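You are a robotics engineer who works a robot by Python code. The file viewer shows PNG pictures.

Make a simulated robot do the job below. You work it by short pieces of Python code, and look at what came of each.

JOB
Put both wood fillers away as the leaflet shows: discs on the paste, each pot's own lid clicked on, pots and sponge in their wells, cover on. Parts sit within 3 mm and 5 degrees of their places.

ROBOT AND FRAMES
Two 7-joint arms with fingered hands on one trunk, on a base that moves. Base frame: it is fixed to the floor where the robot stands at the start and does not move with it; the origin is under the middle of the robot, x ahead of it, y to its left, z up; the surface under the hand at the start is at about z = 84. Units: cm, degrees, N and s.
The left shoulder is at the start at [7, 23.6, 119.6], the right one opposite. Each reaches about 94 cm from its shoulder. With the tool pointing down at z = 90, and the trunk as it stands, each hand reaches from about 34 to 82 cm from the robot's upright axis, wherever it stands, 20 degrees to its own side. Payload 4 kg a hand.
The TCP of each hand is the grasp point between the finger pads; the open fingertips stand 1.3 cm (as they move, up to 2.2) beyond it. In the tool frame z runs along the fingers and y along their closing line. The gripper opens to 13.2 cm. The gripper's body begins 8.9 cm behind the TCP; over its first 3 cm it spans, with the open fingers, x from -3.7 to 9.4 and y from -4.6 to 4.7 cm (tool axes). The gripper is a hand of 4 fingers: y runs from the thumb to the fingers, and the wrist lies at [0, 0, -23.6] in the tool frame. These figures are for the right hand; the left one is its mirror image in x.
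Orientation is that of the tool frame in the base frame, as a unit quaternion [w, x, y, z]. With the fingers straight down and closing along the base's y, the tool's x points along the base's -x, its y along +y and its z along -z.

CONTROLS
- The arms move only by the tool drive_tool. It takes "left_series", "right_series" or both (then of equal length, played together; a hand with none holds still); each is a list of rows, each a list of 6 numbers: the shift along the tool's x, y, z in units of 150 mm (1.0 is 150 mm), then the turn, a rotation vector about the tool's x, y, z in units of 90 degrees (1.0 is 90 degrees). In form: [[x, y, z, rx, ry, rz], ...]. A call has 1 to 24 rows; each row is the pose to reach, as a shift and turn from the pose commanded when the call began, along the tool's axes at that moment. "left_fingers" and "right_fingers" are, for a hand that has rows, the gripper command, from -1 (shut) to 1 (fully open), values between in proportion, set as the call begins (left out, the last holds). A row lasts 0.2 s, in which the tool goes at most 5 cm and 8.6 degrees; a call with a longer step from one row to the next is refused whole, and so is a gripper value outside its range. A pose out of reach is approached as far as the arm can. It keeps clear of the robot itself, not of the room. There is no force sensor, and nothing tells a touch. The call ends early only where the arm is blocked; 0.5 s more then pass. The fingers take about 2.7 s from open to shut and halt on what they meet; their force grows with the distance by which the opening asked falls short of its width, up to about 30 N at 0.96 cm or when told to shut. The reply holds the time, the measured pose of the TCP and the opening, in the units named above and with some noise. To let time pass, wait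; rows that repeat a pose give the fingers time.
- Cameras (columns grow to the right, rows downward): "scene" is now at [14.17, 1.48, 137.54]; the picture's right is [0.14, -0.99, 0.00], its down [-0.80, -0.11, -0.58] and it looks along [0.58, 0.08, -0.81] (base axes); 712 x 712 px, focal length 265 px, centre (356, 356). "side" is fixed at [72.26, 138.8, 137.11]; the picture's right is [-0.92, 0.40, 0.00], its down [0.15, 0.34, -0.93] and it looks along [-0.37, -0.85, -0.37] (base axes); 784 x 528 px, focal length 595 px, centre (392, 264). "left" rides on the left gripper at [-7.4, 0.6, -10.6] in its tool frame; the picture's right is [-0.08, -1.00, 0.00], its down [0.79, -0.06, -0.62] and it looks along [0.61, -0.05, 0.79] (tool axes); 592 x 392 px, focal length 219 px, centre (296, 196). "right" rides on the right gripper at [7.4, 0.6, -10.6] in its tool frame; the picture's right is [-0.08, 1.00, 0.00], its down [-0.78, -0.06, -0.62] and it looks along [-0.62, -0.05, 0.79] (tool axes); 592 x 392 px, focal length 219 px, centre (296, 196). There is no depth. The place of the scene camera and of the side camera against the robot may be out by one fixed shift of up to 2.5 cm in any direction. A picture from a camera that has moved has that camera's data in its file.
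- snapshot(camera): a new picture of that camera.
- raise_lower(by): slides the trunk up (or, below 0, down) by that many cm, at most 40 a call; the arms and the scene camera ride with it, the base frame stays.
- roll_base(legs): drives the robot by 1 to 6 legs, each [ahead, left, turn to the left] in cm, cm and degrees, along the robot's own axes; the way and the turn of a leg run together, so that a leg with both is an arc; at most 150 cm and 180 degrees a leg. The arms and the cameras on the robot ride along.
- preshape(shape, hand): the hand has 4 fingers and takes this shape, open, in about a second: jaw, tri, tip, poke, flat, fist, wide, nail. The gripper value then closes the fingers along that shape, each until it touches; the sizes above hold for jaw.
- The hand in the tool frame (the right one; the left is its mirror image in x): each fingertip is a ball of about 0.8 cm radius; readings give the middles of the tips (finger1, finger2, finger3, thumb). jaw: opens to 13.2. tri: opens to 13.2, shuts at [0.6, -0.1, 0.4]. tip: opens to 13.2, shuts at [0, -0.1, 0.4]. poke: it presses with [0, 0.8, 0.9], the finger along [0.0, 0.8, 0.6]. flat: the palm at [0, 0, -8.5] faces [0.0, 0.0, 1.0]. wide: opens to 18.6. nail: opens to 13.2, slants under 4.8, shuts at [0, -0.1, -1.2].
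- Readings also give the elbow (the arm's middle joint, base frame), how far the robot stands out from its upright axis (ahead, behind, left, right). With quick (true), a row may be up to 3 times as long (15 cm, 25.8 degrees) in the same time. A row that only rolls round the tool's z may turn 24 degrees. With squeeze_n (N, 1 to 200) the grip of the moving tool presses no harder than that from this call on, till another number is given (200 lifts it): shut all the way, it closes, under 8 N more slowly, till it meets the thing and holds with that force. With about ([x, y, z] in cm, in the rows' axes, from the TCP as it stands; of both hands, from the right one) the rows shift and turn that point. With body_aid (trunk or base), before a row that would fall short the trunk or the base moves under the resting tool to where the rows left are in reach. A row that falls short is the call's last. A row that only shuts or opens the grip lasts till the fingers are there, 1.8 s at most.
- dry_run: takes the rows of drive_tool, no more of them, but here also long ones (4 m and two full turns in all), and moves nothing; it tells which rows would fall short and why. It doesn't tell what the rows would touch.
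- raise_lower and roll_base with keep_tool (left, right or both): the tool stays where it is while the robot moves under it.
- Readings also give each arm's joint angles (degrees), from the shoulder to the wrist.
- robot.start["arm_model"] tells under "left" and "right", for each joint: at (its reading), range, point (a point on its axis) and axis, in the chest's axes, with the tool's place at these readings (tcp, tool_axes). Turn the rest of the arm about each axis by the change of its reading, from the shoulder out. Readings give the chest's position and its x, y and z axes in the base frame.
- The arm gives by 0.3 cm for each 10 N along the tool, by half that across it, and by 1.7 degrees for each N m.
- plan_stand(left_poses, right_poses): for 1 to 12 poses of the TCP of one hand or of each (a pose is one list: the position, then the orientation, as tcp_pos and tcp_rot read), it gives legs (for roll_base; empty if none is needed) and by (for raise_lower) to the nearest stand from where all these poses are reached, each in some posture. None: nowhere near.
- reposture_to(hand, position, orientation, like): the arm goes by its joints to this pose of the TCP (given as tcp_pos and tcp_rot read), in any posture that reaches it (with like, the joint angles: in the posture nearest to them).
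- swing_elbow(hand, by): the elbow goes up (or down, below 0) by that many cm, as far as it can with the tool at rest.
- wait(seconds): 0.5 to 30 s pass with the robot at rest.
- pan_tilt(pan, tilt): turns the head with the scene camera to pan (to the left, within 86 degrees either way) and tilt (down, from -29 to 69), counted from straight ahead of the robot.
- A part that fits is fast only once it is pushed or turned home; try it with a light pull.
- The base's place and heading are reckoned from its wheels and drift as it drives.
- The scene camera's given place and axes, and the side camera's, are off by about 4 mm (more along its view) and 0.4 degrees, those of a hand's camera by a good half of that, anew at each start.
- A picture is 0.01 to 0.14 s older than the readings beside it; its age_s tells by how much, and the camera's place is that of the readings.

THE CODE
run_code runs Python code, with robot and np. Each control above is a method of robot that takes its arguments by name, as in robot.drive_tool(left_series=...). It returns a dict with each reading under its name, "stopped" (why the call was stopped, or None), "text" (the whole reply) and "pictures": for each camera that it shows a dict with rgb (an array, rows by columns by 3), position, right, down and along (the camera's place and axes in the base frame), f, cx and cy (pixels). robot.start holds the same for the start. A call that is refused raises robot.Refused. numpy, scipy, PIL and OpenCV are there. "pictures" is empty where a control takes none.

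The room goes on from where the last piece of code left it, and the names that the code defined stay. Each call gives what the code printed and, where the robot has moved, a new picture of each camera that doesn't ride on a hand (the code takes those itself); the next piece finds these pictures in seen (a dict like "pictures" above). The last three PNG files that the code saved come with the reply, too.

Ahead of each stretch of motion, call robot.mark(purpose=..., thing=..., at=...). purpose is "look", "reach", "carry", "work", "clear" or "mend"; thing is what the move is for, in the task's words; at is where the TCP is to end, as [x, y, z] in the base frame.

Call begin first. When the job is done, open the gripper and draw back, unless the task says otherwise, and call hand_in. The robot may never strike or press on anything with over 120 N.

Request:
begin()

```text
The code runs in /workdir/runs/start0.
t: 0.0
left_tcp_pos: [41.44, 44.15, 115.68]
left_tcp_rot: [-0.001, 0.0, 1.0, 0.0]
left_finger_gap: 13.17
left_shape: jaw
left_fingertips: [[-2.4, 7.35, 0.5], [0.01, 7.47, 0.6], [2.3, 7.34, 0.47], [-0.02, -7.61, 0.39]]
left_joint angles: [-0.4, 144.5, 4.5, 108.0, -69.4, 51.7, -149.3]
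left_elbow: [10.66, 43.74, 148.03]
right_tcp_pos: [55.98, 3.75, 113.86]
right_tcp_rot: [0.0, 0.0, 1.0, 0.0]
right_finger_gap: 13.19
right_shape: jaw
right_fingertips: [[2.3, 7.44, 0.46], [0.02, 7.41, 0.47], [-2.31, 7.38, 0.48], [0.01, -7.46, 0.38]]
right_joint angles: [133.1, -8.2, -118.8, 61.7, -83.7, 53.3, 61.5]
right_elbow: [32.51, -15.69, 141.56]
trunk travel left (down, up): [-67.5, 26.5]
robot x, y, heading: [-0.03, 0.26, -0.2]
stands out: [61.3, 28.8, 52.3, 29.9]
chest position: [0.36, 0.22, 119.63]
chest axes: [[1.0, 0.0, -0.003], [0.0, 1.0, -0.0018], [0.003, 0.0018, 1.0]]
head pan, tilt: [8.0, 54.1]
at 0 s; pictures: scene, side
```

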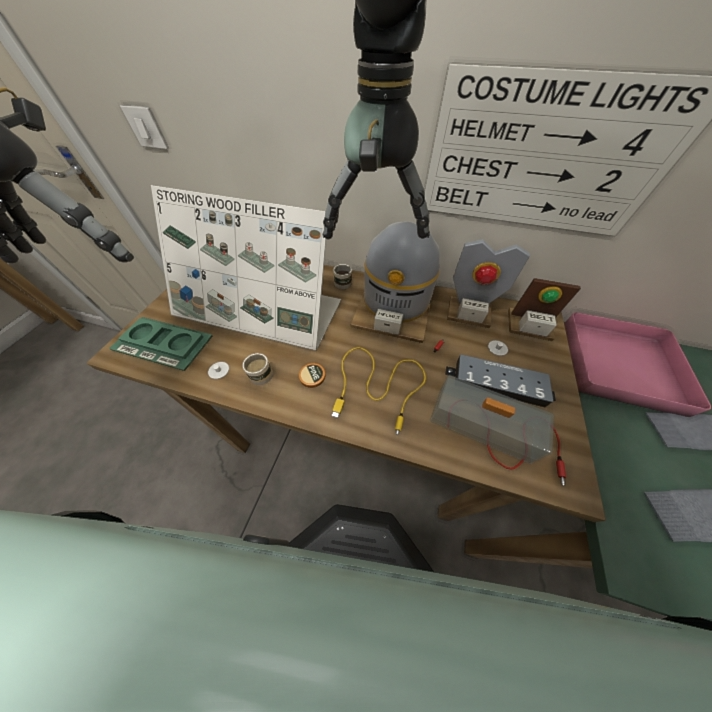

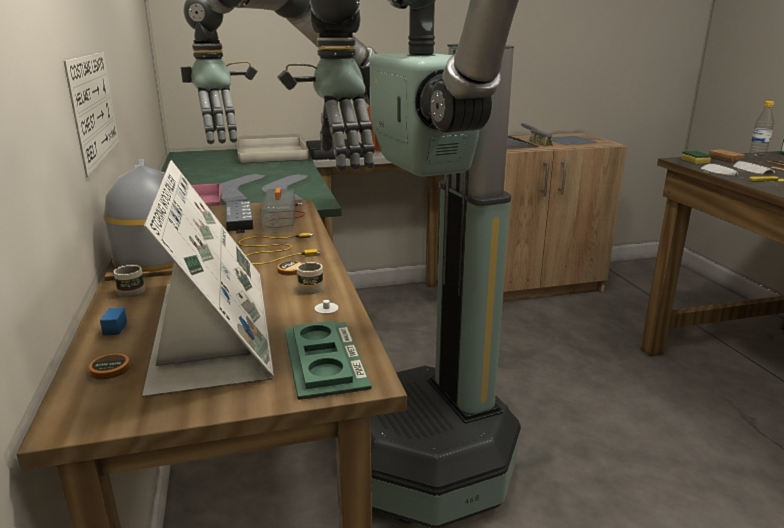

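```python
import numpy as np, cv2, os
from PIL import Image
print(robot.start.keys())
print(robot.start['text'])
print(robot.start['arm_model'])
P=robot.start['pictures']
for k,v in P.items():
    print(k,{a:(b if a!='rgb' else b.shape) for a,b in v.items()})
def crop(pic,box,s,name):
    im=Image.fromarray(pic['rgb'] if isinstance(pic,dict) else pic).crop(box)
    im=im.resize((int(im.width*s),int(im.height*s)),Image.LANCZOS); im.save(name); return im
crop(P['scene'],(140,175,340,355),6,'a.png')
L=robot.snapshot(camera='left'); R=robot.snapshot(camera='right')
print(L['text'])
crop(L['pictures']['left'],(0,0,592,392),2,'l.png')
crop(R['pictures']['right'],(0,0,592,392),2,'r.png')
```

```text
dict_keys(['stopped', 'text', 't', 'left_tcp_pos', 'left_tcp_rot', 'left_finger_gap', 'left_shape', 'left_fingertips', 'left_joint angles', 'left_elbow', 'right_tcp_pos', 'right_tcp_rot', 'right_finger_gap', 'right_shape', 'right_fingertips', 'right_joint angles', 'right_elbow', 'trunk travel left (down, up)', 'robot x, y, heading', 'stands out', 'chest position', 'chest axes', 'head pan, tilt', 'pictures', 'arm_model'])
t: 0.0
left_tcp_pos: [41.44, 44.15, 115.68]
left_tcp_rot: [-0.001, 0.0, 1.0, 0.0]
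left_finger_gap: 13.17
left_shape: jaw
left_fingertips: [[-2.4, 7.35, 0.5], [0.01, 7.47, 0.6], [2.3, 7.34, 0.47], [-0.02, -7.61, 0.39]]
left_joint angles: [-0.4, 144.5, 4.5, 108.0, -69.4, 51.7, -149.3]
left_elbow: [10.66, 43.74, 148.03]
right_tcp_pos: [55.98, 3.75, 113.86]
right_tcp_rot: [0.0, 0.0, 1.0, 0.0]
right_finger_gap: 13.19
right_shape: jaw
right_fingertips: [[2.3, 7.44, 0.46], [0.02, 7.41, 0.47], [-2.31, 7.38, 0.48], [0.01, -7.46, 0.38]]
right_joint angles: [133.1, -8.2, -118.8, 61.7, -83.7, 53.3, 61.5]
right_elbow: [32.51, -15.69, 141.56]
trunk travel left (down, up): [-67.5, 26.5]
robot x, y, heading: [-0.03, 0.26, -0.2]
stands out: [61.3, 28.8, 52.3, 29.9]
chest position: [0.36, 0.22, 119.63]
chest axes: [[1.0, 0.0, -0.003], [0.0, 1.0, -0.0018], [0.003, 0.0018, 1.0]]
head pan, tilt: [8.0, 54.1]
{'left': {'at': [-0.44, 144.49, 4.47, 108.03, -69.43, 51.68, -149.33], 'range': [[-66.0, 170.0], [-23.0, 147.0], [-147.0, 147.0], [2.0, 144.0], [-84.0, 84.0], [-115.0, 115.0], [-172.0, 172.0]], 'point': [[6.64, 16.01, 0.08], [6.64, 23.34, 0.09], [6.68, 29.38, 8.58], [9.9, 43.27, 28.53], [37.41, 38.22, 25.01], [40.58, 43.53, 20.17], [40.6, 43.54, 14.67]], 'axis': [[0.0, -1.0, -0.0018], [1.0, 0.0, -0.0046], [-0.0038, -0.5794, -0.815], [0.0752, 0.8125, -0.578], [-0.3123, -0.5313, -0.7875], [-0.8602, 0.51, -0.003], [-0.005, -0.0025, 1.0]], 'slides': [False, False, False, False, False, False, False], 'tcp': [40.69, 43.59, -3.46], 'tool_axes': [[-1.0, 0.0, -0.005], [0.0, 1.0, 0.0025], [0.005, 0.0025, -1.0]]}, 'right': {'at': [133.11, -8.23, -118.81, 61.68, -83.69, 53.32, 61.49], 'range': [[-66.0, 170.0], [-23.0, 147.0], [-147.0, 147.0], [2.0, 144.0], [-84.0, 84.0], [-115.0, 115.0], [-172.0, 172.0]], 'point': [[6.64, -16.44, 0.02], [6.64, -23.76, 0.01], [14.15, -22.28, 7.08],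 [32.42, -16.11, 22.22], [49.53, 6.29, 23.03], [55.08, 3.29, 18.36], [55.11, 3.3, 12.86]], 'axis': [[0.0, -1.0, -0.0018], [0.6856, 0.0013, -0.728], [0.7205, 0.142, 0.6787], [-0.6509, 0.476, 0.5914], [0.5208, -0.2868, 0.804], [0.4775, 0.8786, 0.0042], [0.005, 0.0021, -1.0]], 'slides': [False, False, False, False, False, False, False], 'tcp': [55.2, 3.34, -5.27], 'tool_axes': [[-1.0, 0.0002, -0.005], [0.0002, 1.0, 0.0021], [0.005, 0.0021, -1.0]]}}
scene {'position': array([ 14.17,   1.48, 137.54]), 'right': array([ 0.1399, -0.9902,  0.0013]), 'down': array([-0.804 , -0.1144, -0.5836]), 'along': array([ 0.578 ,  0.0806, -0.8121]), 'f': 265.0, 'cx': 356.0, 'cy': 356.0, 'age_s': 0.021, 'rgb': (712, 712, 3)}
right {'position': array([ 48.36,   4.31, 124.44]), 'right': array([7.84e-02, 9.97e-01, 1.00e-04]), 'down': array([ 0.7862, -0.0618,  0.6148]), 'along': array([ 0.613 , -0.0481, -0.7887]), 'f': 219.0, 'cx': 296.0, 'cy': 196.0, 'age_s': 0.037, 'rgb': (392, 592, 3)}
left {'position': array([ 48.97,  44.56, 126.35]), 'right': array([ 0.0781, -0.997 ,  0.0017]), 'down': array([-0.7833, -0.0602,  0.6186]), 'along': array([-0.6166, -0.0497, -0.7856]), 'f': 219.0, 'cx': 296.0, 'cy': 196.0, 'age_s': 0.04, 'rgb': (392, 592, 3)}
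side {'position': array([ 72.26, 138.8 , 137.11]), 'right': array([-0.9175,  0.3978,  0.    ]), 'down': array([ 0.1484,  0.3421, -0.9279]), 'along': array([-0.3691, -0.8513, -0.3729]), 'f': 595.0, 'cx': 392.0, 'cy': 264.0, 'age_s': 0.124, 'rgb': (528, 784, 3)}
taken
at 0 s; pictures: a.png, l.png, r.png
```

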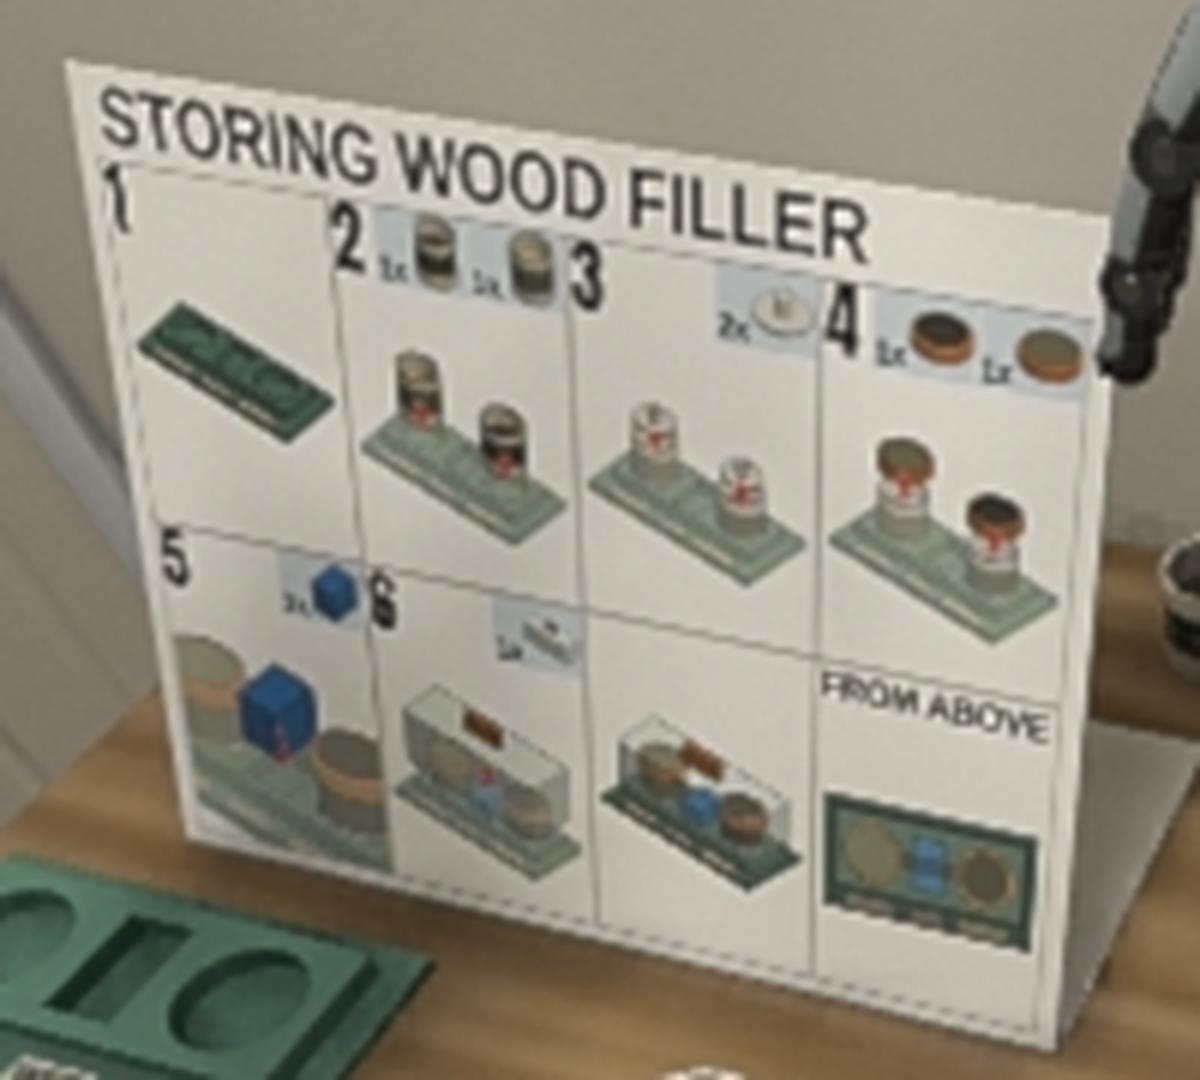

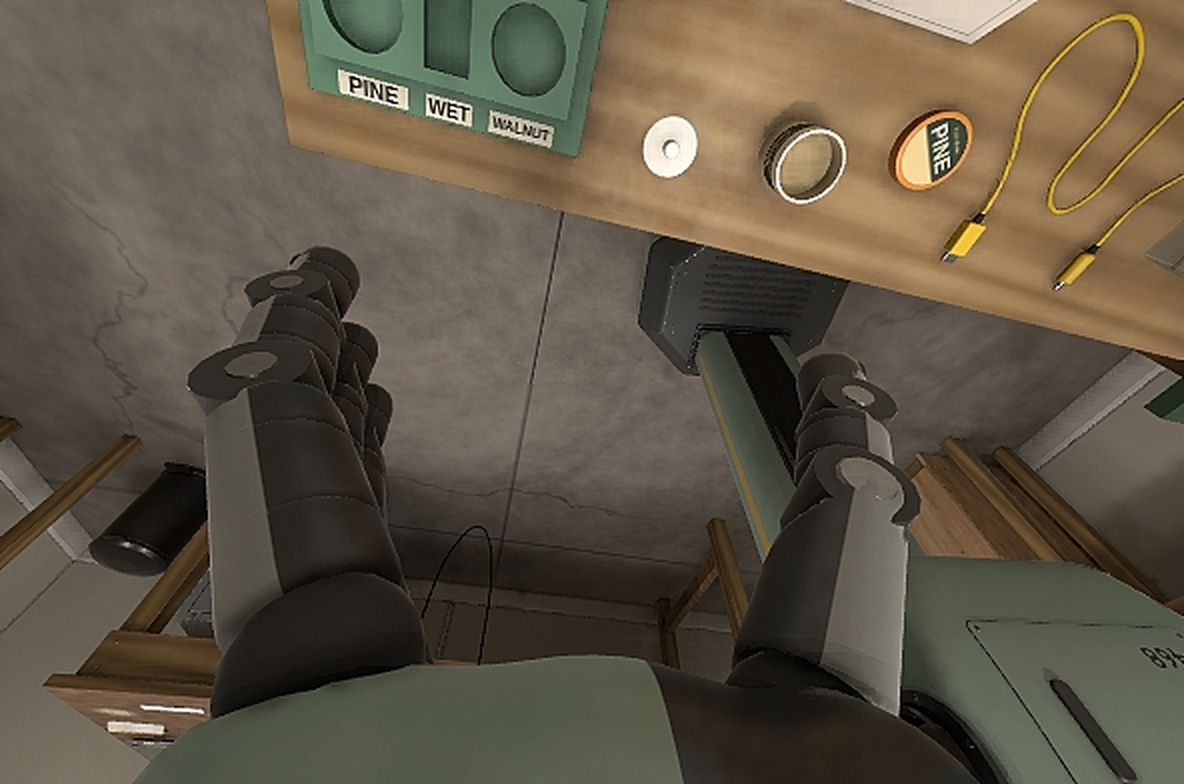

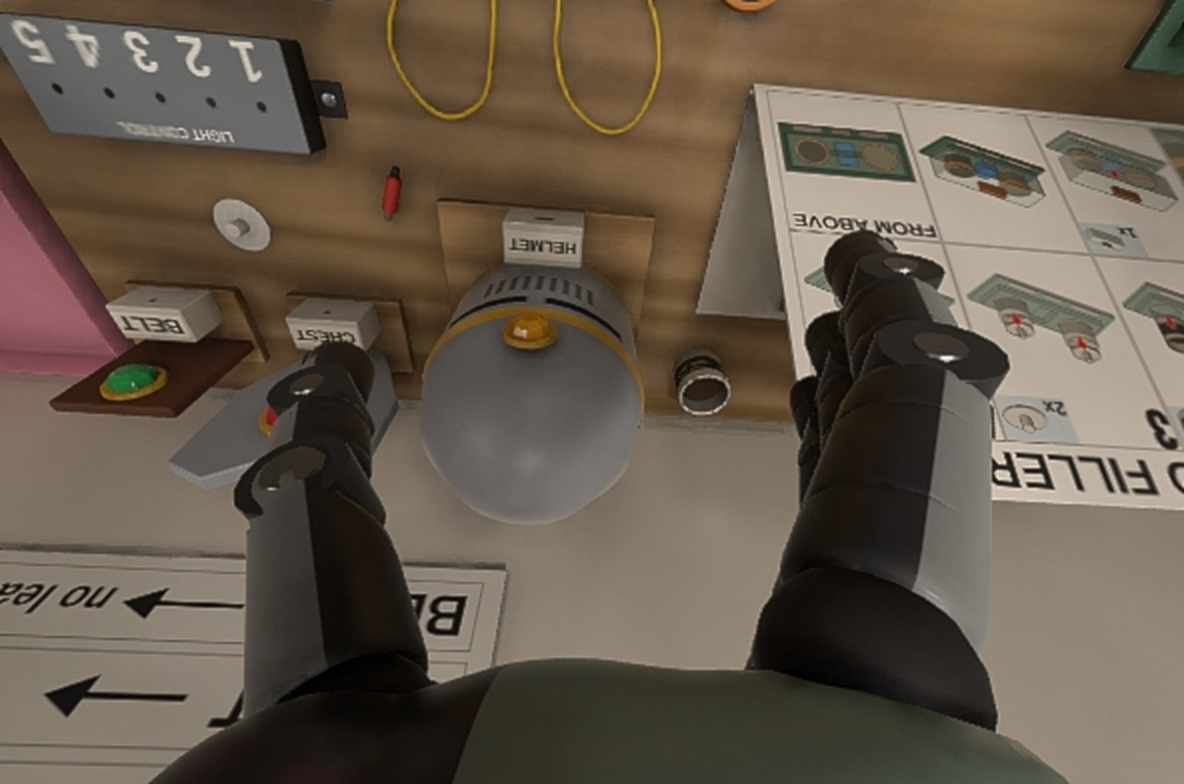

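```python
def snap(cam,n=1):
    ps=[robot.snapshot(camera=cam)['pictures'][cam] for i in range(n)]
    p=dict(ps[-1]); p['rgb']=np.mean([q['rgb'].astype(float) for q in ps],0).round().astype(np.uint8)
    for k in ['position','right','down','along']:
        p[k]=np.mean([q[k] for q in ps],0)
    return p
def ray(p,u,v):
    d=p['along']+p['right']*(u-p['cx'])/p['f']+p['down']*(v-p['cy'])/p['f']
    return np.array(p['position'],float),d/np.linalg.norm(d)
def onz(p,u,v,z):
    o,d=ray(p,u,v); return o+d*(z-o[2])/d[2]
def proj(p,X):
    X=np.asarray(X,float); d=X-p['position']
    zz=d@p['along']
    return np.stack([p['cx']+p['f']*(d@p['right'])/zz,p['cy']+p['f']*(d@p['down'])/zz],-1)
def tri(*obs):
    A=np.zeros((3,3));b=np.zeros(3)
    for p,u,v in obs:
        o,d=ray(p,u,v); M=np.eye(3)-np.outer(d,d); A+=M;b+=M@o
    X=np.linalg.solve(A,b)
    return X,[np.round(proj(p,X)-[u,v],1) for p,u,v in obs]
def zoom(p,box,s,name,grid=10,pts=None,lines=None):
    rgb=p['rgb'] if isinstance(p,dict) else p
    x0,y0,x1,y1=box
    im=np.array(Image.fromarray(rgb).crop(box).resize((int((x1-x0)*s),int((y1-y0)*s)),Image.BICUBIC)).copy()
    T=lambda u,v:(int(round((u-x0+0.5)*s)),int(round((v-y0+0.5)*s)))
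    if grid:
        for u in range((x0//grid+1)*grid,x1,grid):
            a=T(u,y0)[0]; cv2.line(im,(a,0),(a,8),(255,255,0),1); cv2.putText(im,str(u),(a-12,20),0,0.4,(255,255,0),1)
        for v in range((y0//grid+1)*grid,y1,grid):
            a=T(x0,v)[1]; cv2.line(im,(0,a),(8,a),(255,255,0),1); cv2.putText(im,str(v),(10,a+4),0,0.4,(255,255,0),1)
        for u in range((x0//grid+1)*grid,x1,grid):
            for v in range((y0//grid+1)*grid,y1,grid):
                cv2.circle(im,T(u,v),1,(0,255,255),-1)
    if pts is not None:
        for q in pts: cv2.drawMarker(im,T(*q),(255,0,0),cv2.MARKER_CROSS,9,1)
    if lines is not None:
        for l in lines:
            cv2.polylines(im,[np.array([T(*q) for q in l],np.int32)],False,(255,0,255),1,cv2.LINE_AA)
    Image.fromarray(im).save(name)
S0=snap('scene',6); D0=snap('side',6); L0=snap('left',4); R0=snap('right',4)
zoom(S0,(90,300,340,410),5.5,'a.png')
zoom(D0,(70,230,390,420),4.3,'b.png',grid=20)
zoom(S0,(410,310,590,500),6,'c.png')
```

```text
at 0 s; pictures: a.png, b.png, c.png
```

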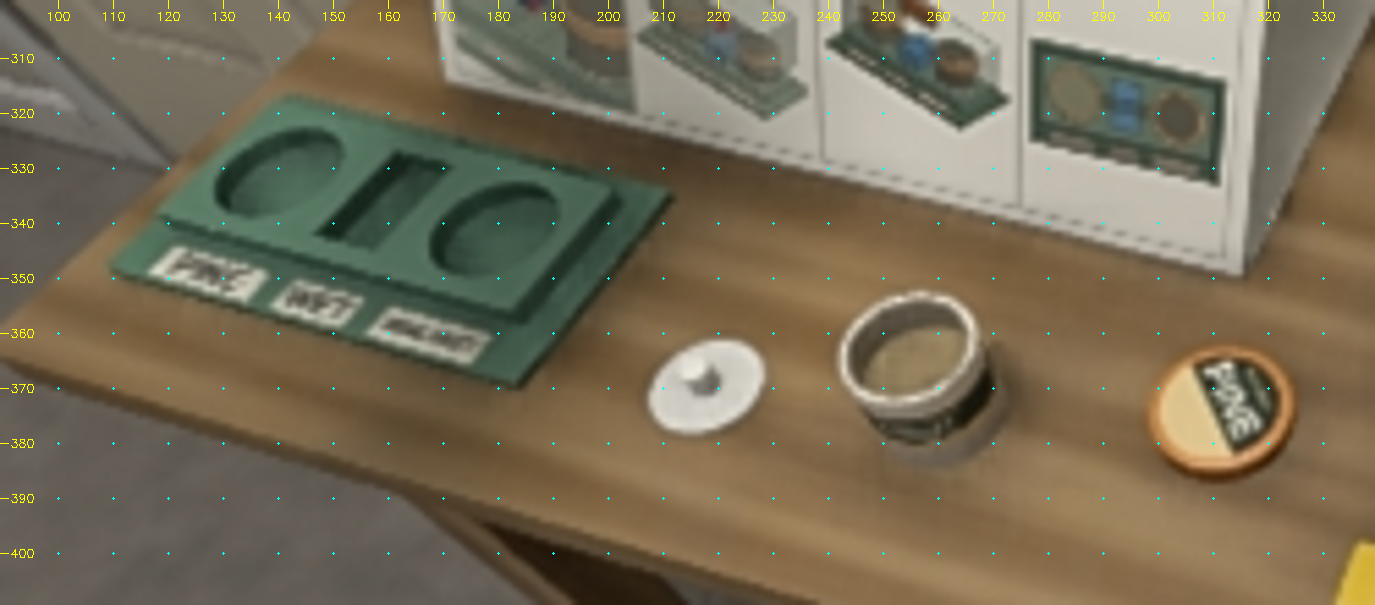

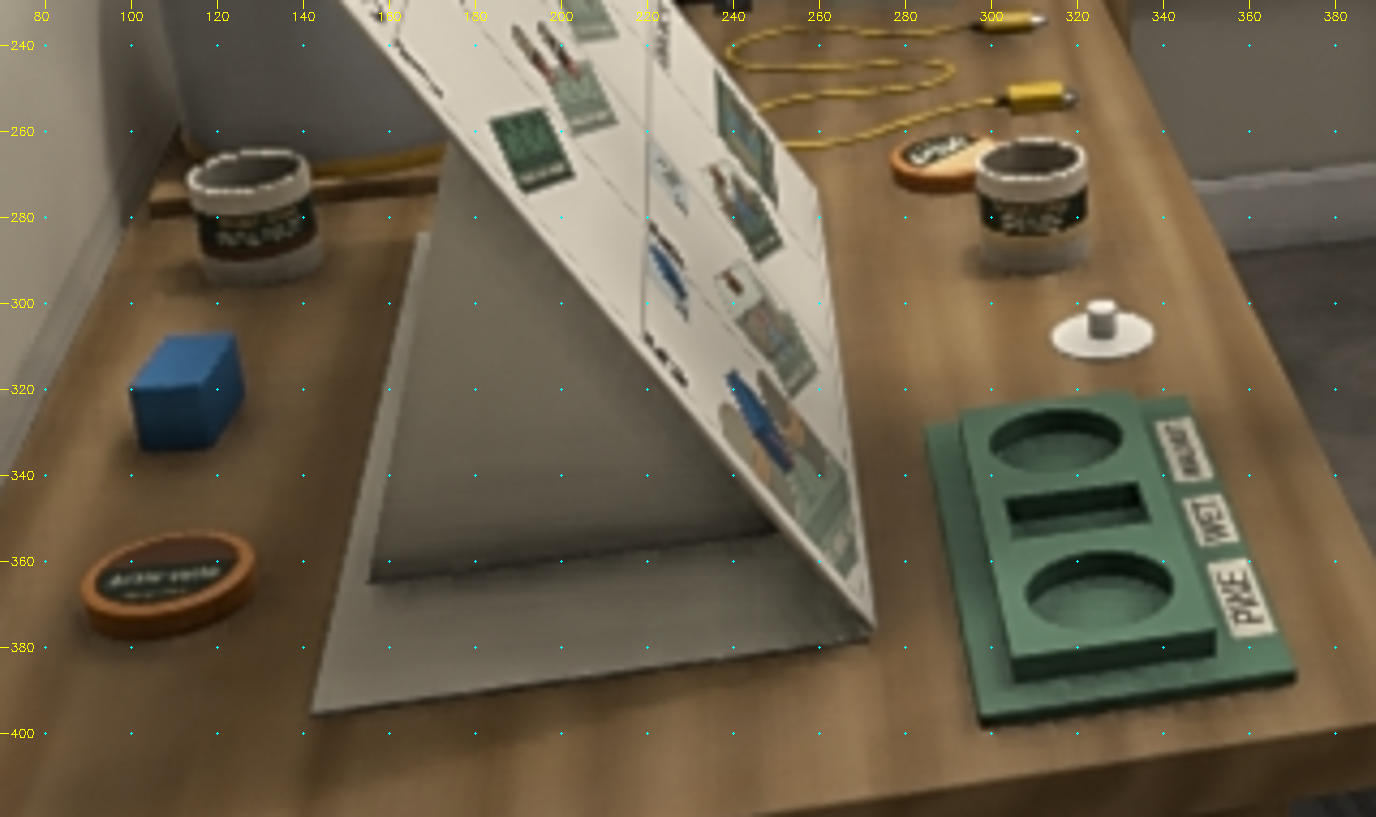

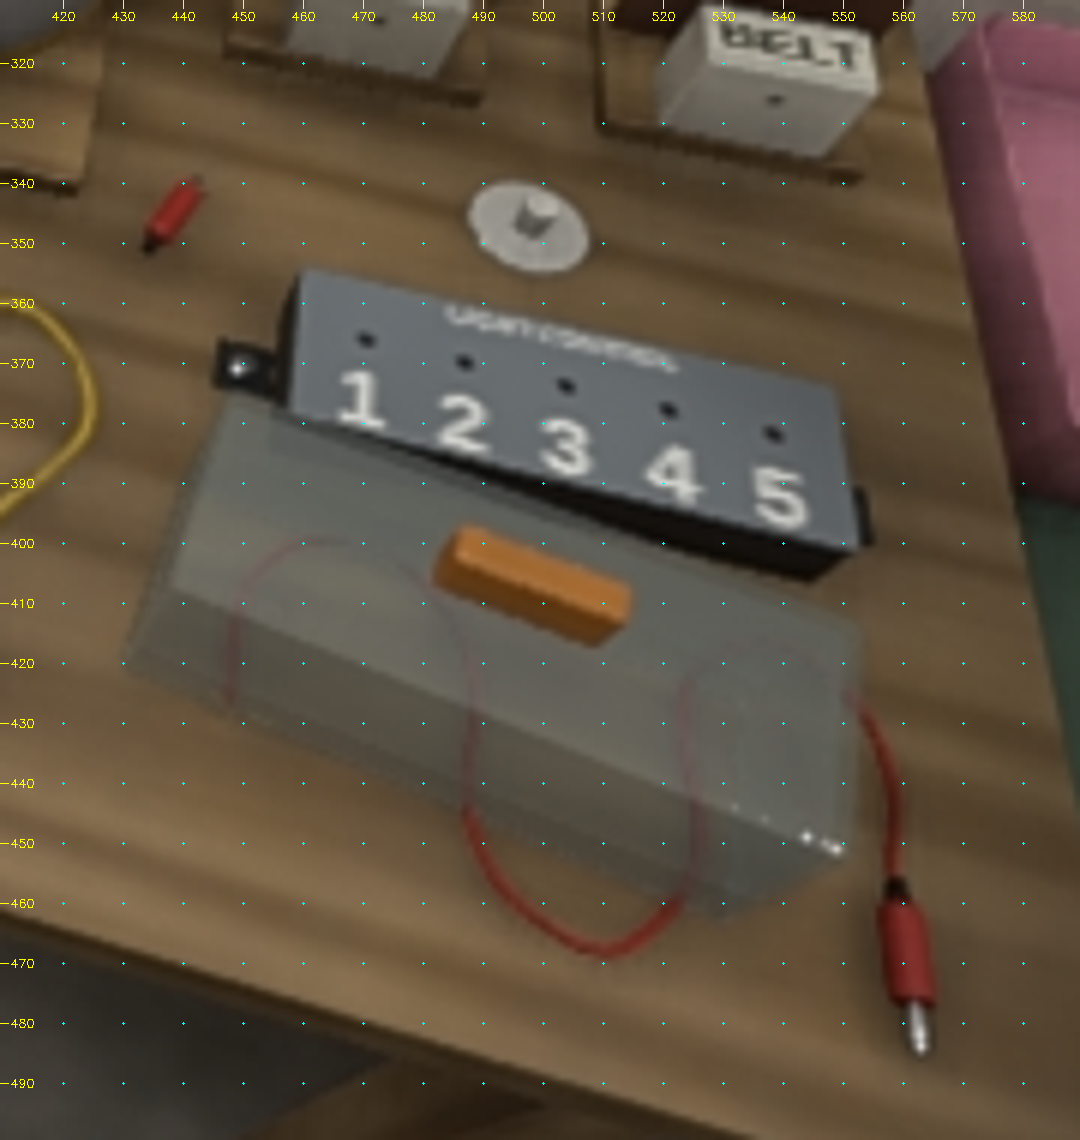

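```python
zoom(L0,(120,0,320,100),7,'a.png')
zoom(L0,(300,0,520,140),6.3,'b.png')
zoom(R0,(300,20,592,260),4.6,'c.png',grid=20)
```

```text
at 0 s; pictures: a.png, b.png, c.png
```

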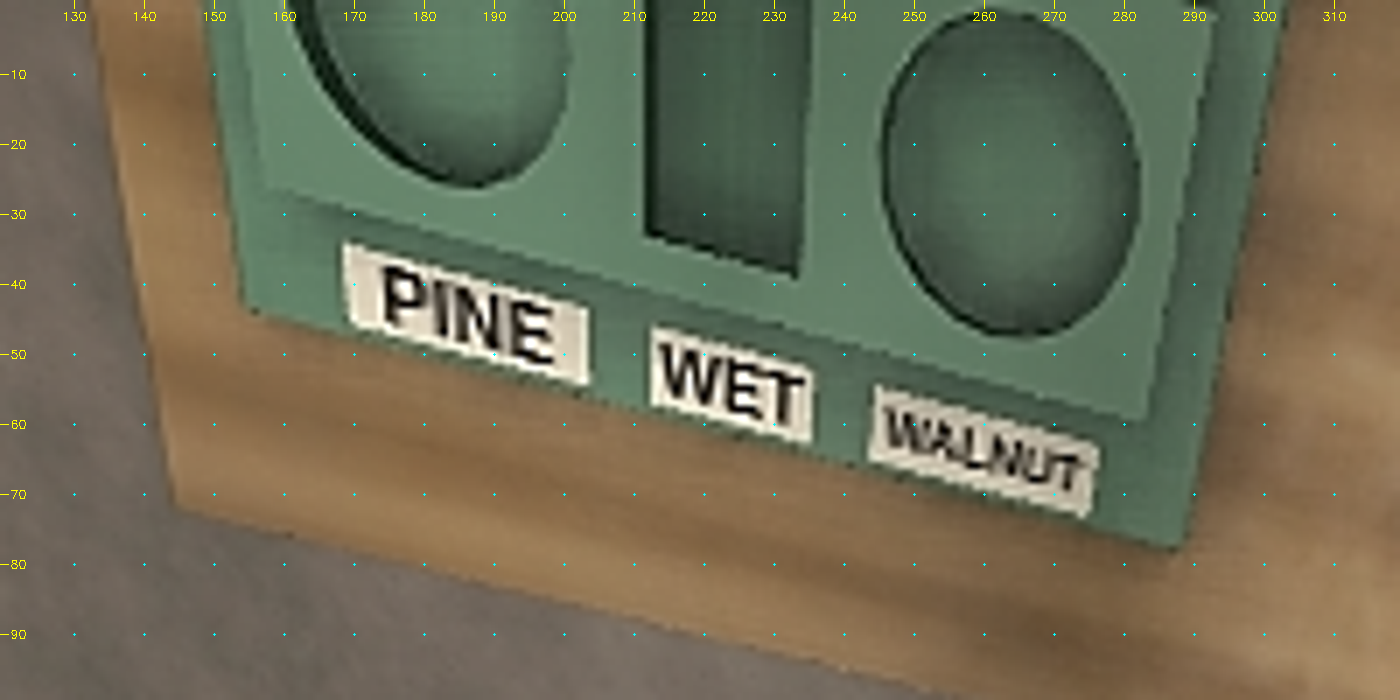

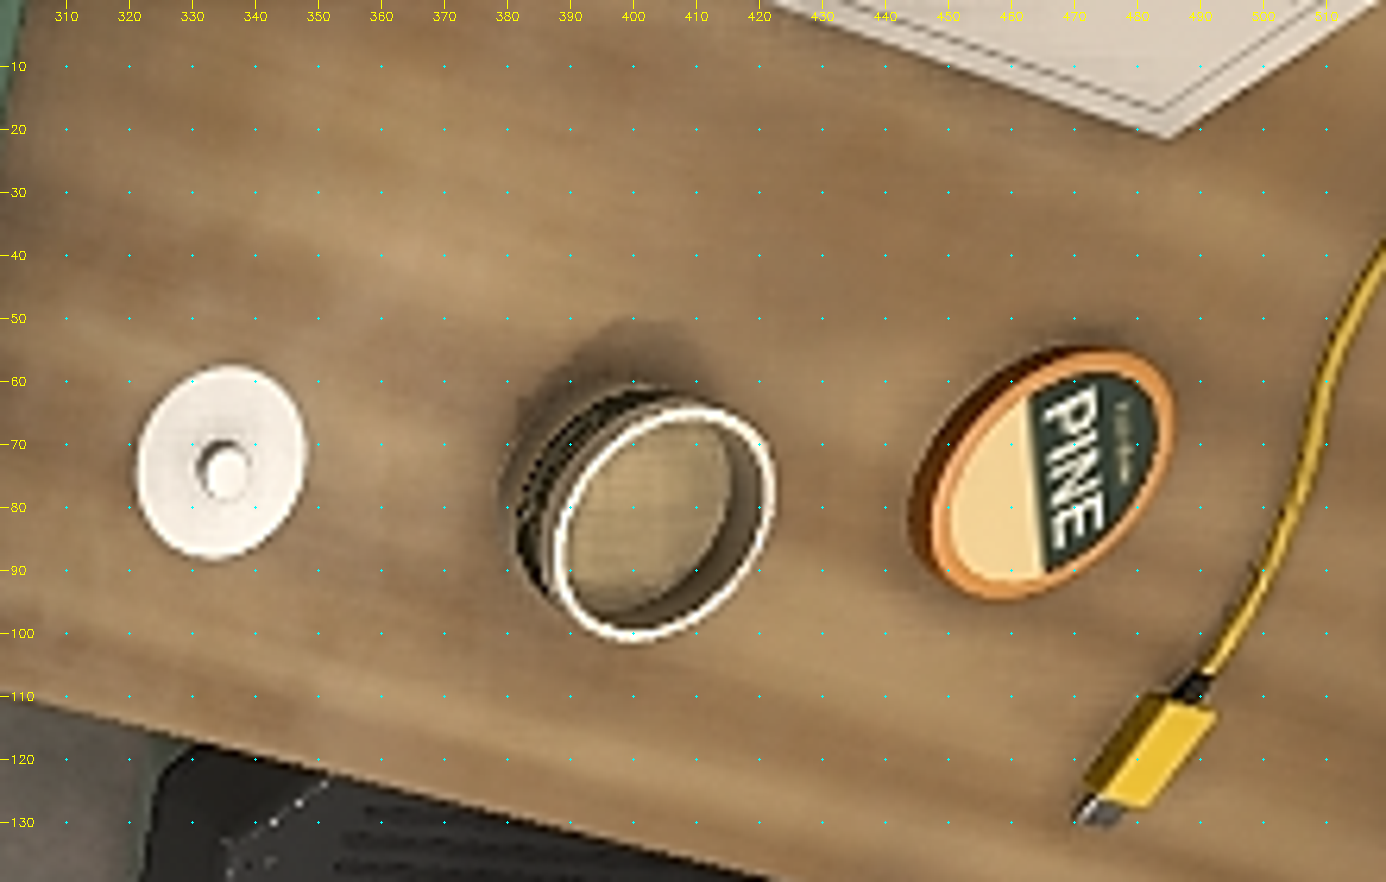

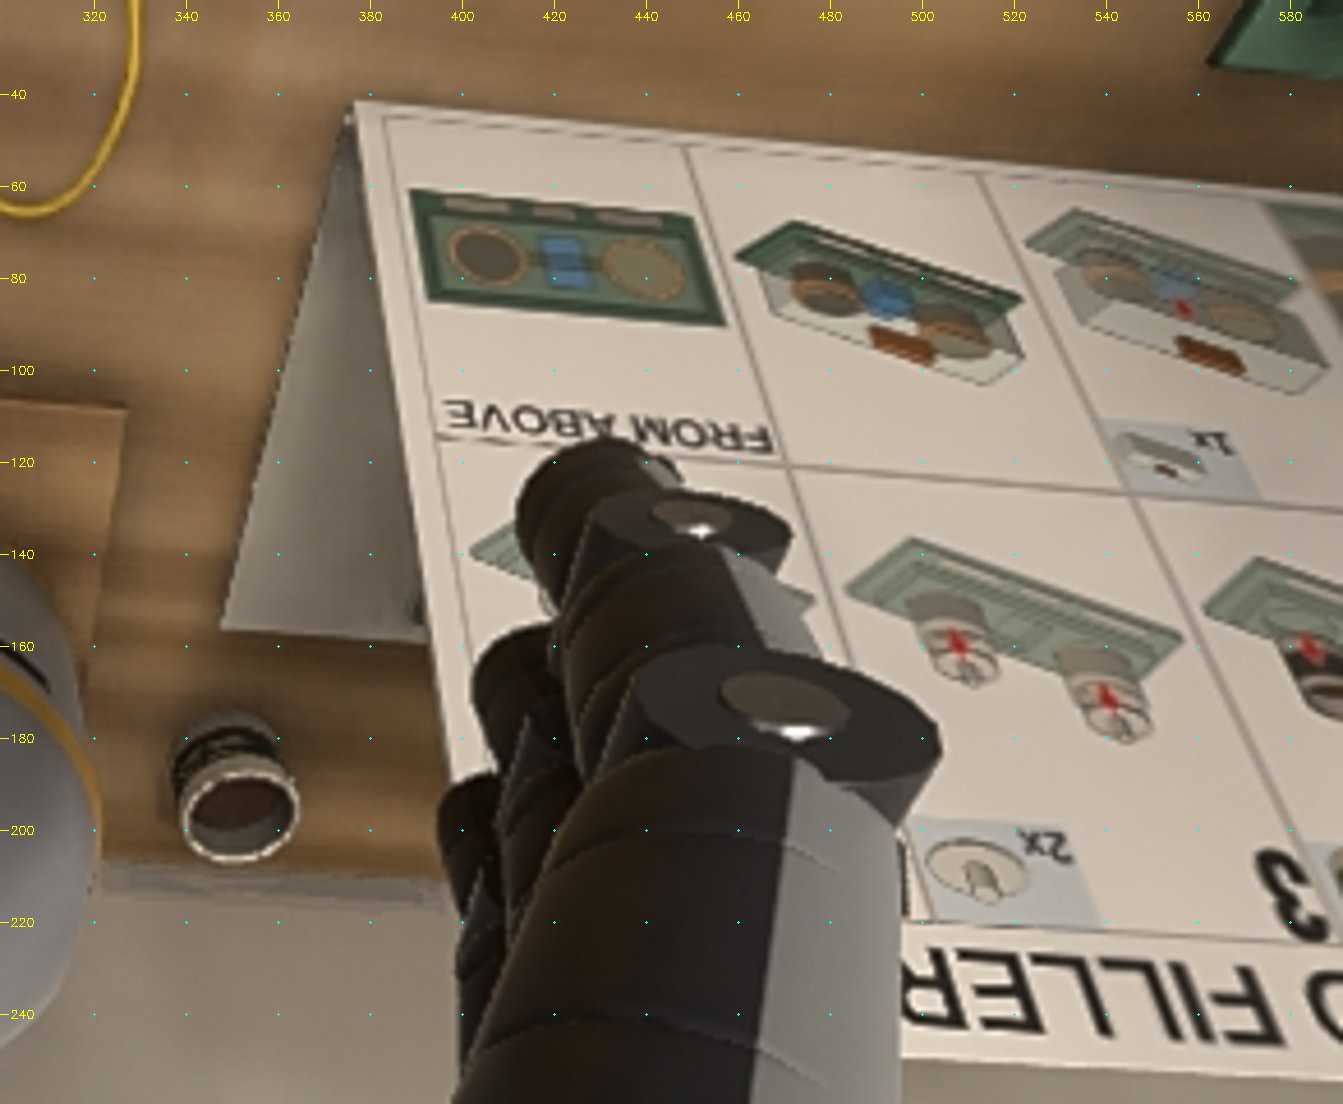

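```python
zoom(D0,(0,130,420,470),3.3,'a.png',grid=20)
zoom(S0,(290,200,460,450),4.6,'b.png',grid=10)
zoom(R0,(0,0,300,220),4.6,'c.png',grid=20)
```

```text
at 0 s; pictures: a.png, b.png, c.png
```

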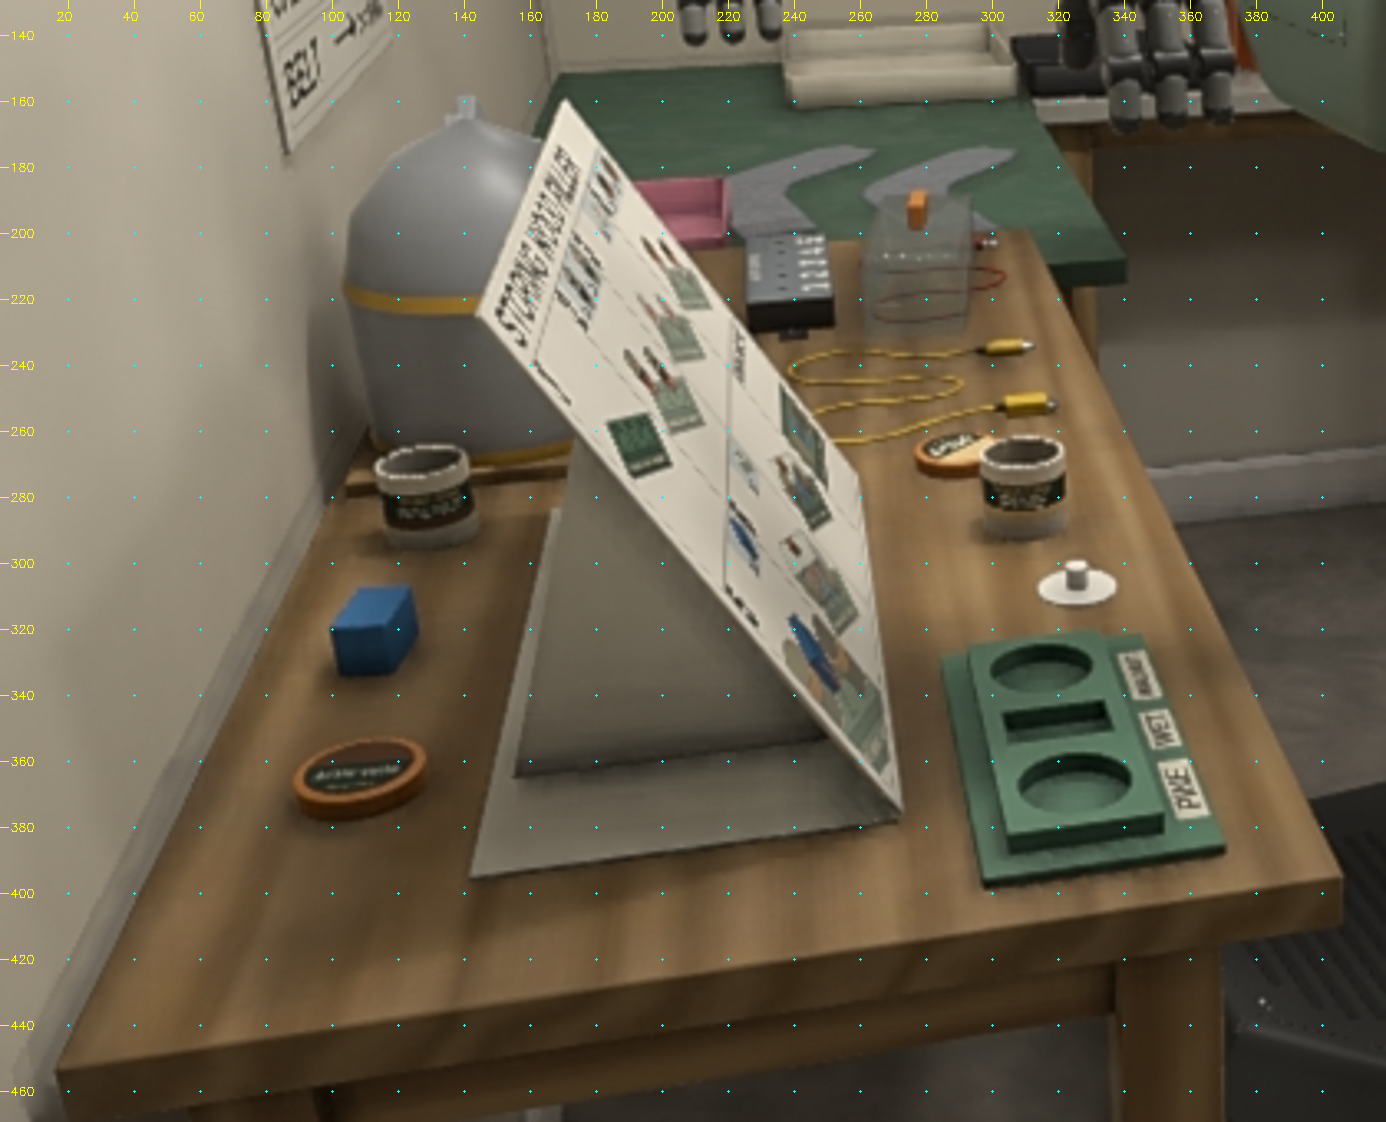

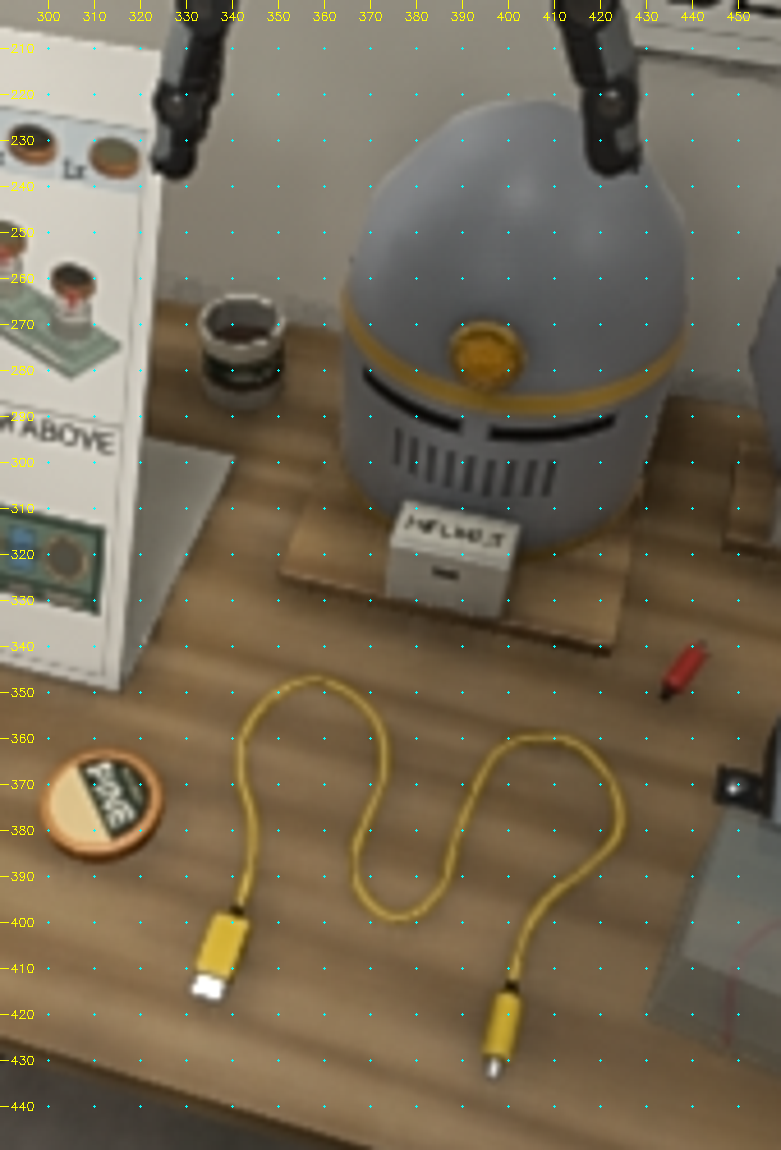

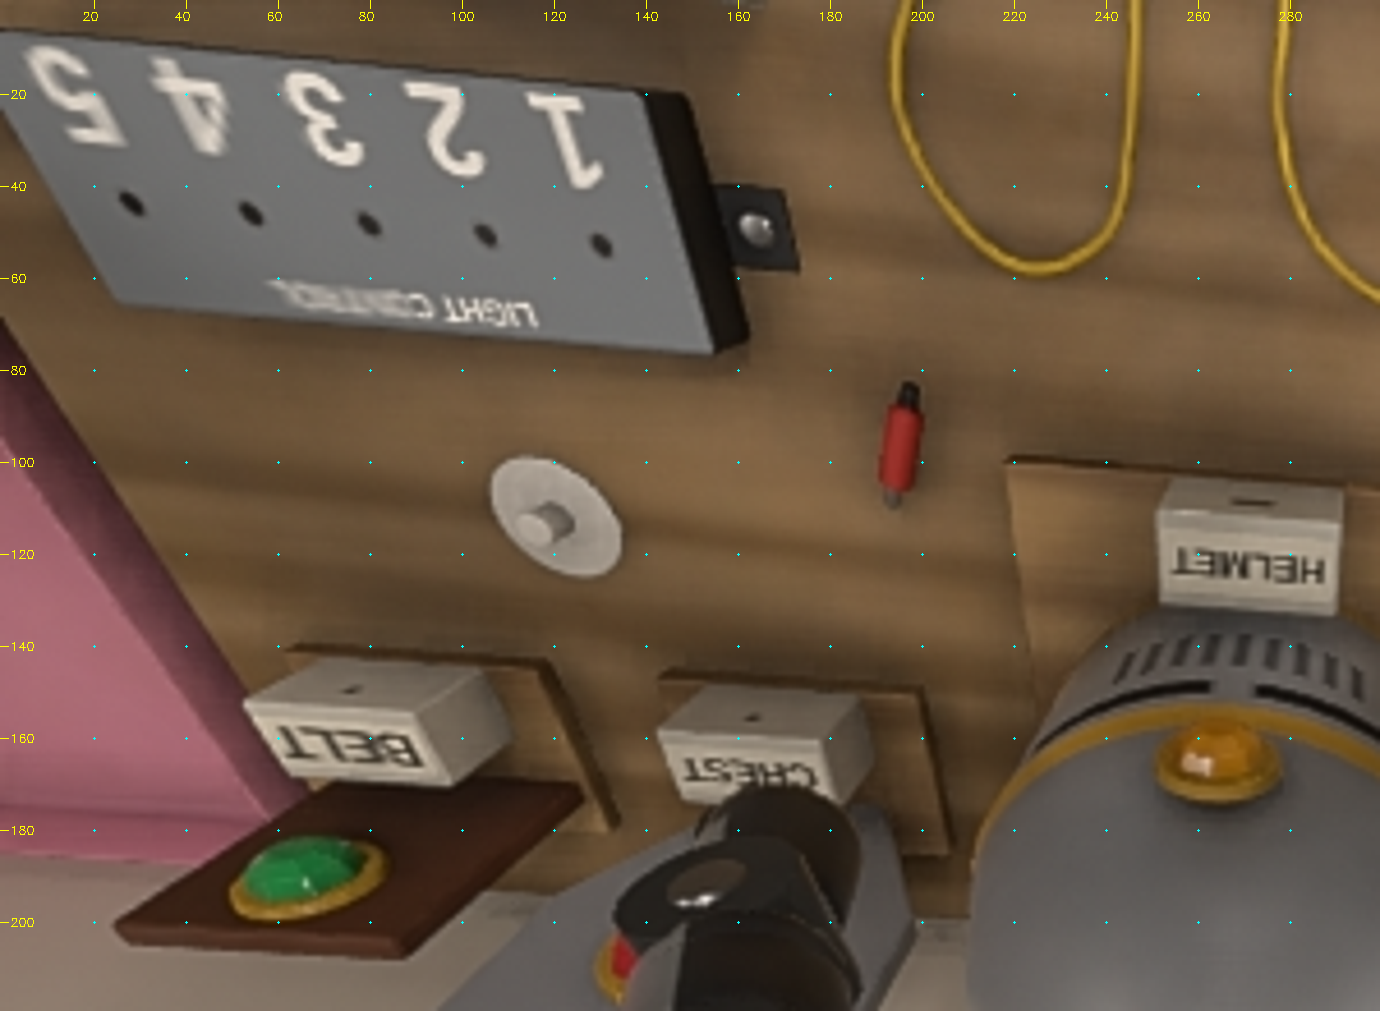

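```python
from scipy.optimize import least_squares
from scipy.spatial.transform import Rotation as Rot
def fixpic(p,dp=np.zeros(3),dr=np.zeros(3)):
    q=dict(p); Rm=Rot.from_rotvec(dr).as_matrix()
    q['position']=np.array(p['position'])+dp
    for k in ['right','down','along']: q[k]=Rm@np.array(p[k])
    q['cx']=p['rgb'].shape[1]/2-0.5; q['cy']=p['rgb'].shape[0]/2-0.5
    return q
cams={'S':S0,'D':D0,'L':L0,'R':R0}
obs={
'tblNL':dict(S=(88.5,364.5),L=(144.5,72),D=(406,394.5)),
'trNL':dict(S=(109.3,348.3),L=(154.3,43.8),D=(370.5,386)),
'trNR':dict(S=(183.7,369.2),L=(288.2,77.4),D=(345.3,321.8)),
'trFR':dict(S=(211.5,334.5),D=(284.5,328.5),R=(562.5,33)),
'lfBR':dict(S=(315.5,349.3),L=(485,21.5),R=(376.7,41.3),D=(259.5,273)),
'lfbase':dict(S=(340.5,298.8),R=(347.7,156.3),D=(166.5,283.5)),
'disc1':dict(S=(217.9,369.7),L=(334.6,73),D=(325.8,307.2)),
'disc1k':dict(S=(215.8,366.1),L=(335.3,74.8),D=(325.6,300.5)),
'disc2':dict(S=(497.6,347.2),R=(120.4,111.8)),
'disc2k':dict(S=(500,343.7),R=(116.6,114.7)),
's1':dict(S=(470.5,366.1),R=(130.2,52.8)),
's5':dict(S=(538.3,381.7),R=(28.2,43.7)),
'wpot':dict(S=(342.2,268.7),R=(351.6,197.2),D=(127.2,269.3)),
'ppot':dict(S=(254.8,362.8),L=(404.8,82.2),D=(309.2,266)),
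'lfTL':dict(S=(151.3,185),D=(143,224)),
'slNR':dict(L=(233.3,39.2),S=(158,344.5),D=(333.5,341.8)),
'slNL':dict(L=(211.5,33),S=(147.3,341.8),D=(336.5,350.5)),
'blNR':dict(L=(282.7,59.3),S=(183,356.3),D=(333,320.7)),
'blNL':dict(L=(157,26),S=(117.3,338.3),D=(352,375.7)),
'plid':dict(L=(466.6,75),S=(311.5,373.3)),
'hbase':dict(S=(422,340.5),R=(218,100)),
'covh':dict(S=(500.5,405.3),D=(277.3,188.5)),
'lfBL':dict(S=(170.7,314.3),D=(272.8,374.5)),
}
names=list(obs); cn=list(cams)
X0=np.array([tri(*[(cams[c],*uv) for c,uv in obs[n].items()])[0] for n in names])
def unpack(x):
    cs={c:fixpic(cams[c],x[6*i:6*i+3],x[6*i+3:6*i+6]) for i,c in enumerate(cn)}
    return cs,x[24:].reshape(-1,3)
def res(x):
    cs,X=unpack(x); r=[]
    for n,Xi in zip(names,X):
        for c,uv in obs[n].items(): r+=list((proj(cs[c],Xi)-uv)/0.5)
    for i,c in enumerate(cn):
        r+=list(x[6*i:6*i+3]/(1.5 if c in 'SD' else 0.2))+list(x[6*i+3:6*i+6]/np.radians(0.4 if c in 'SD' else 0.25))
    return np.array(r)
sol=least_squares(res,np.r_[np.zeros(24),X0.ravel()],loss='soft_l1')
cs,X=unpack(sol.x); np.set_printoptions(precision=2,suppress=True,linewidth=160)
for i,c in enumerate(cn): print(c,sol.x[6*i:6*i+3],np.degrees(sol.x[6*i+3:6*i+6]))
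for n,Xi in zip(names,X): print(n,Xi,{c:np.round(proj(cs[c],Xi)-uv,1).tolist() for c,uv in obs[n].items()})
```

```text
S [ 0.12 -0.7  -1.31] [ 0.29  0.27 -0.03]
D [-0.43 -0.69 -1.72] [ 0.14 -0.29  0.24]
L [-0.02  0.06 -0.03] [-0.01 -0.01 -0.23]
R [ 0.02 -0.03  0.07] [-0.03  0.03  0.05]
tblNL [40.44 69.81 83.58] {'S': [-1.2, -1.5], 'L': [0.6, 0.2], 'D': [-0.2, 0.4]}
trNL [44.78 66.56 84.32] {'S': [0.2, 0.0], 'L': [-0.0, -0.2], 'D': [0.3, -0.1]}
trNR [41.55 45.25 84.28] {'S': [-0.0, 0.1], 'L': [-0.1, 0.1], 'D': [-0.4, 0.0]}
trFR [52.38 43.44 84.33] {'S': [0.4, 0.1], 'D': [0.0, 0.0], 'R': [0.2, 0.1]}
lfBR [51.26 16.21 84.42] {'S': [-0.6, 0.2], 'L': [-0.0, -0.1], 'R': [-0.2, 0.1], 'D': [0.1, -0.2]}
lfbase [70.42 13.27 84.06] {'S': [-0.1, -0.6], 'R': [-0.2, -0.1], 'D': [0.1, 0.1]}
disc1 [42.76 37.42 83.98] {'S': [0.4, -0.1], 'L': [-0.3, 0.1], 'D': [0.1, -0.1]}
disc1k [42.75 37.44 85.41] {'S': [-0.2, 0.2], 'L': [0.1, -0.1], 'D': [0.0, -0.0]}
disc2 [ 58.24 -28.1   84.19] {'S': [-0.0, 0.0], 'R': [-0.0, 0.0]}
disc2k [ 58.4  -28.17  85.33] {'S': [-0.2, 0.1], 'R': [-0.1, 0.1]}
s1 [ 49.7  -19.78  86.91] {'S': [0.0, -0.0], 'R': [0.0, -0.0]}
s5 [ 47.55 -33.55  86.96] {'S': [-0.1, 0.1], 'R': [-0.1, 0.1]}
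wpot [77.47 13.73 88.75] {'S': [0.0, 0.2], 'R': [0.1, -0.1], 'D': [-0.2, -0.2]}
ppot [42.97 27.04 88.7 ] {'S': [0.0, -0.2], 'L': [-0.0, 0.4], 'D': [-0.4, 0.2]}
lfTL [ 72.64  55.15 110.35] {'S': [0.0, -0.0], 'D': [0.0, 0.0]}
slNR [46.42 53.76 85.68] {'L': [-0.0, -0.5], 'S': [-0.0, 0.8], 'D': [0.2, -0.2]}
slNL [46.93 56.88 85.77] {'L': [0.1, -0.4], 'S': [-0.2, 0.3], 'D': [0.2, -0.1]}
blNR [44.26 46.23 85.53] {'L': [-0.0, 0.3], 'S': [-0.2, 0.1], 'D': [-0.8, 0.1]}
blNL [47.11 64.8  85.69] {'L': [-0.3, 0.1], 'S': [0.8, -0.0], 'D': [0.1, -0.1]}
plid [44.25 15.31 84.86] {'L': [-0.0, 0.0], 'S': [0.0, -0.1]}
hbase [57.49 -9.77 84.68] {'S': [0.6, -0.1], 'R': [0.3, -0.1]}
covh [ 37.8  -21.75  92.66] {'S': [0.1, -0.1], 'D': [0.2, 0.1]}
lfBL [57.69 57.71 84.43] {'S': [0.2, -0.3], 'D': [0.2, 0.1]}
at 0 s; pictures: none, as the robot has not moved
```

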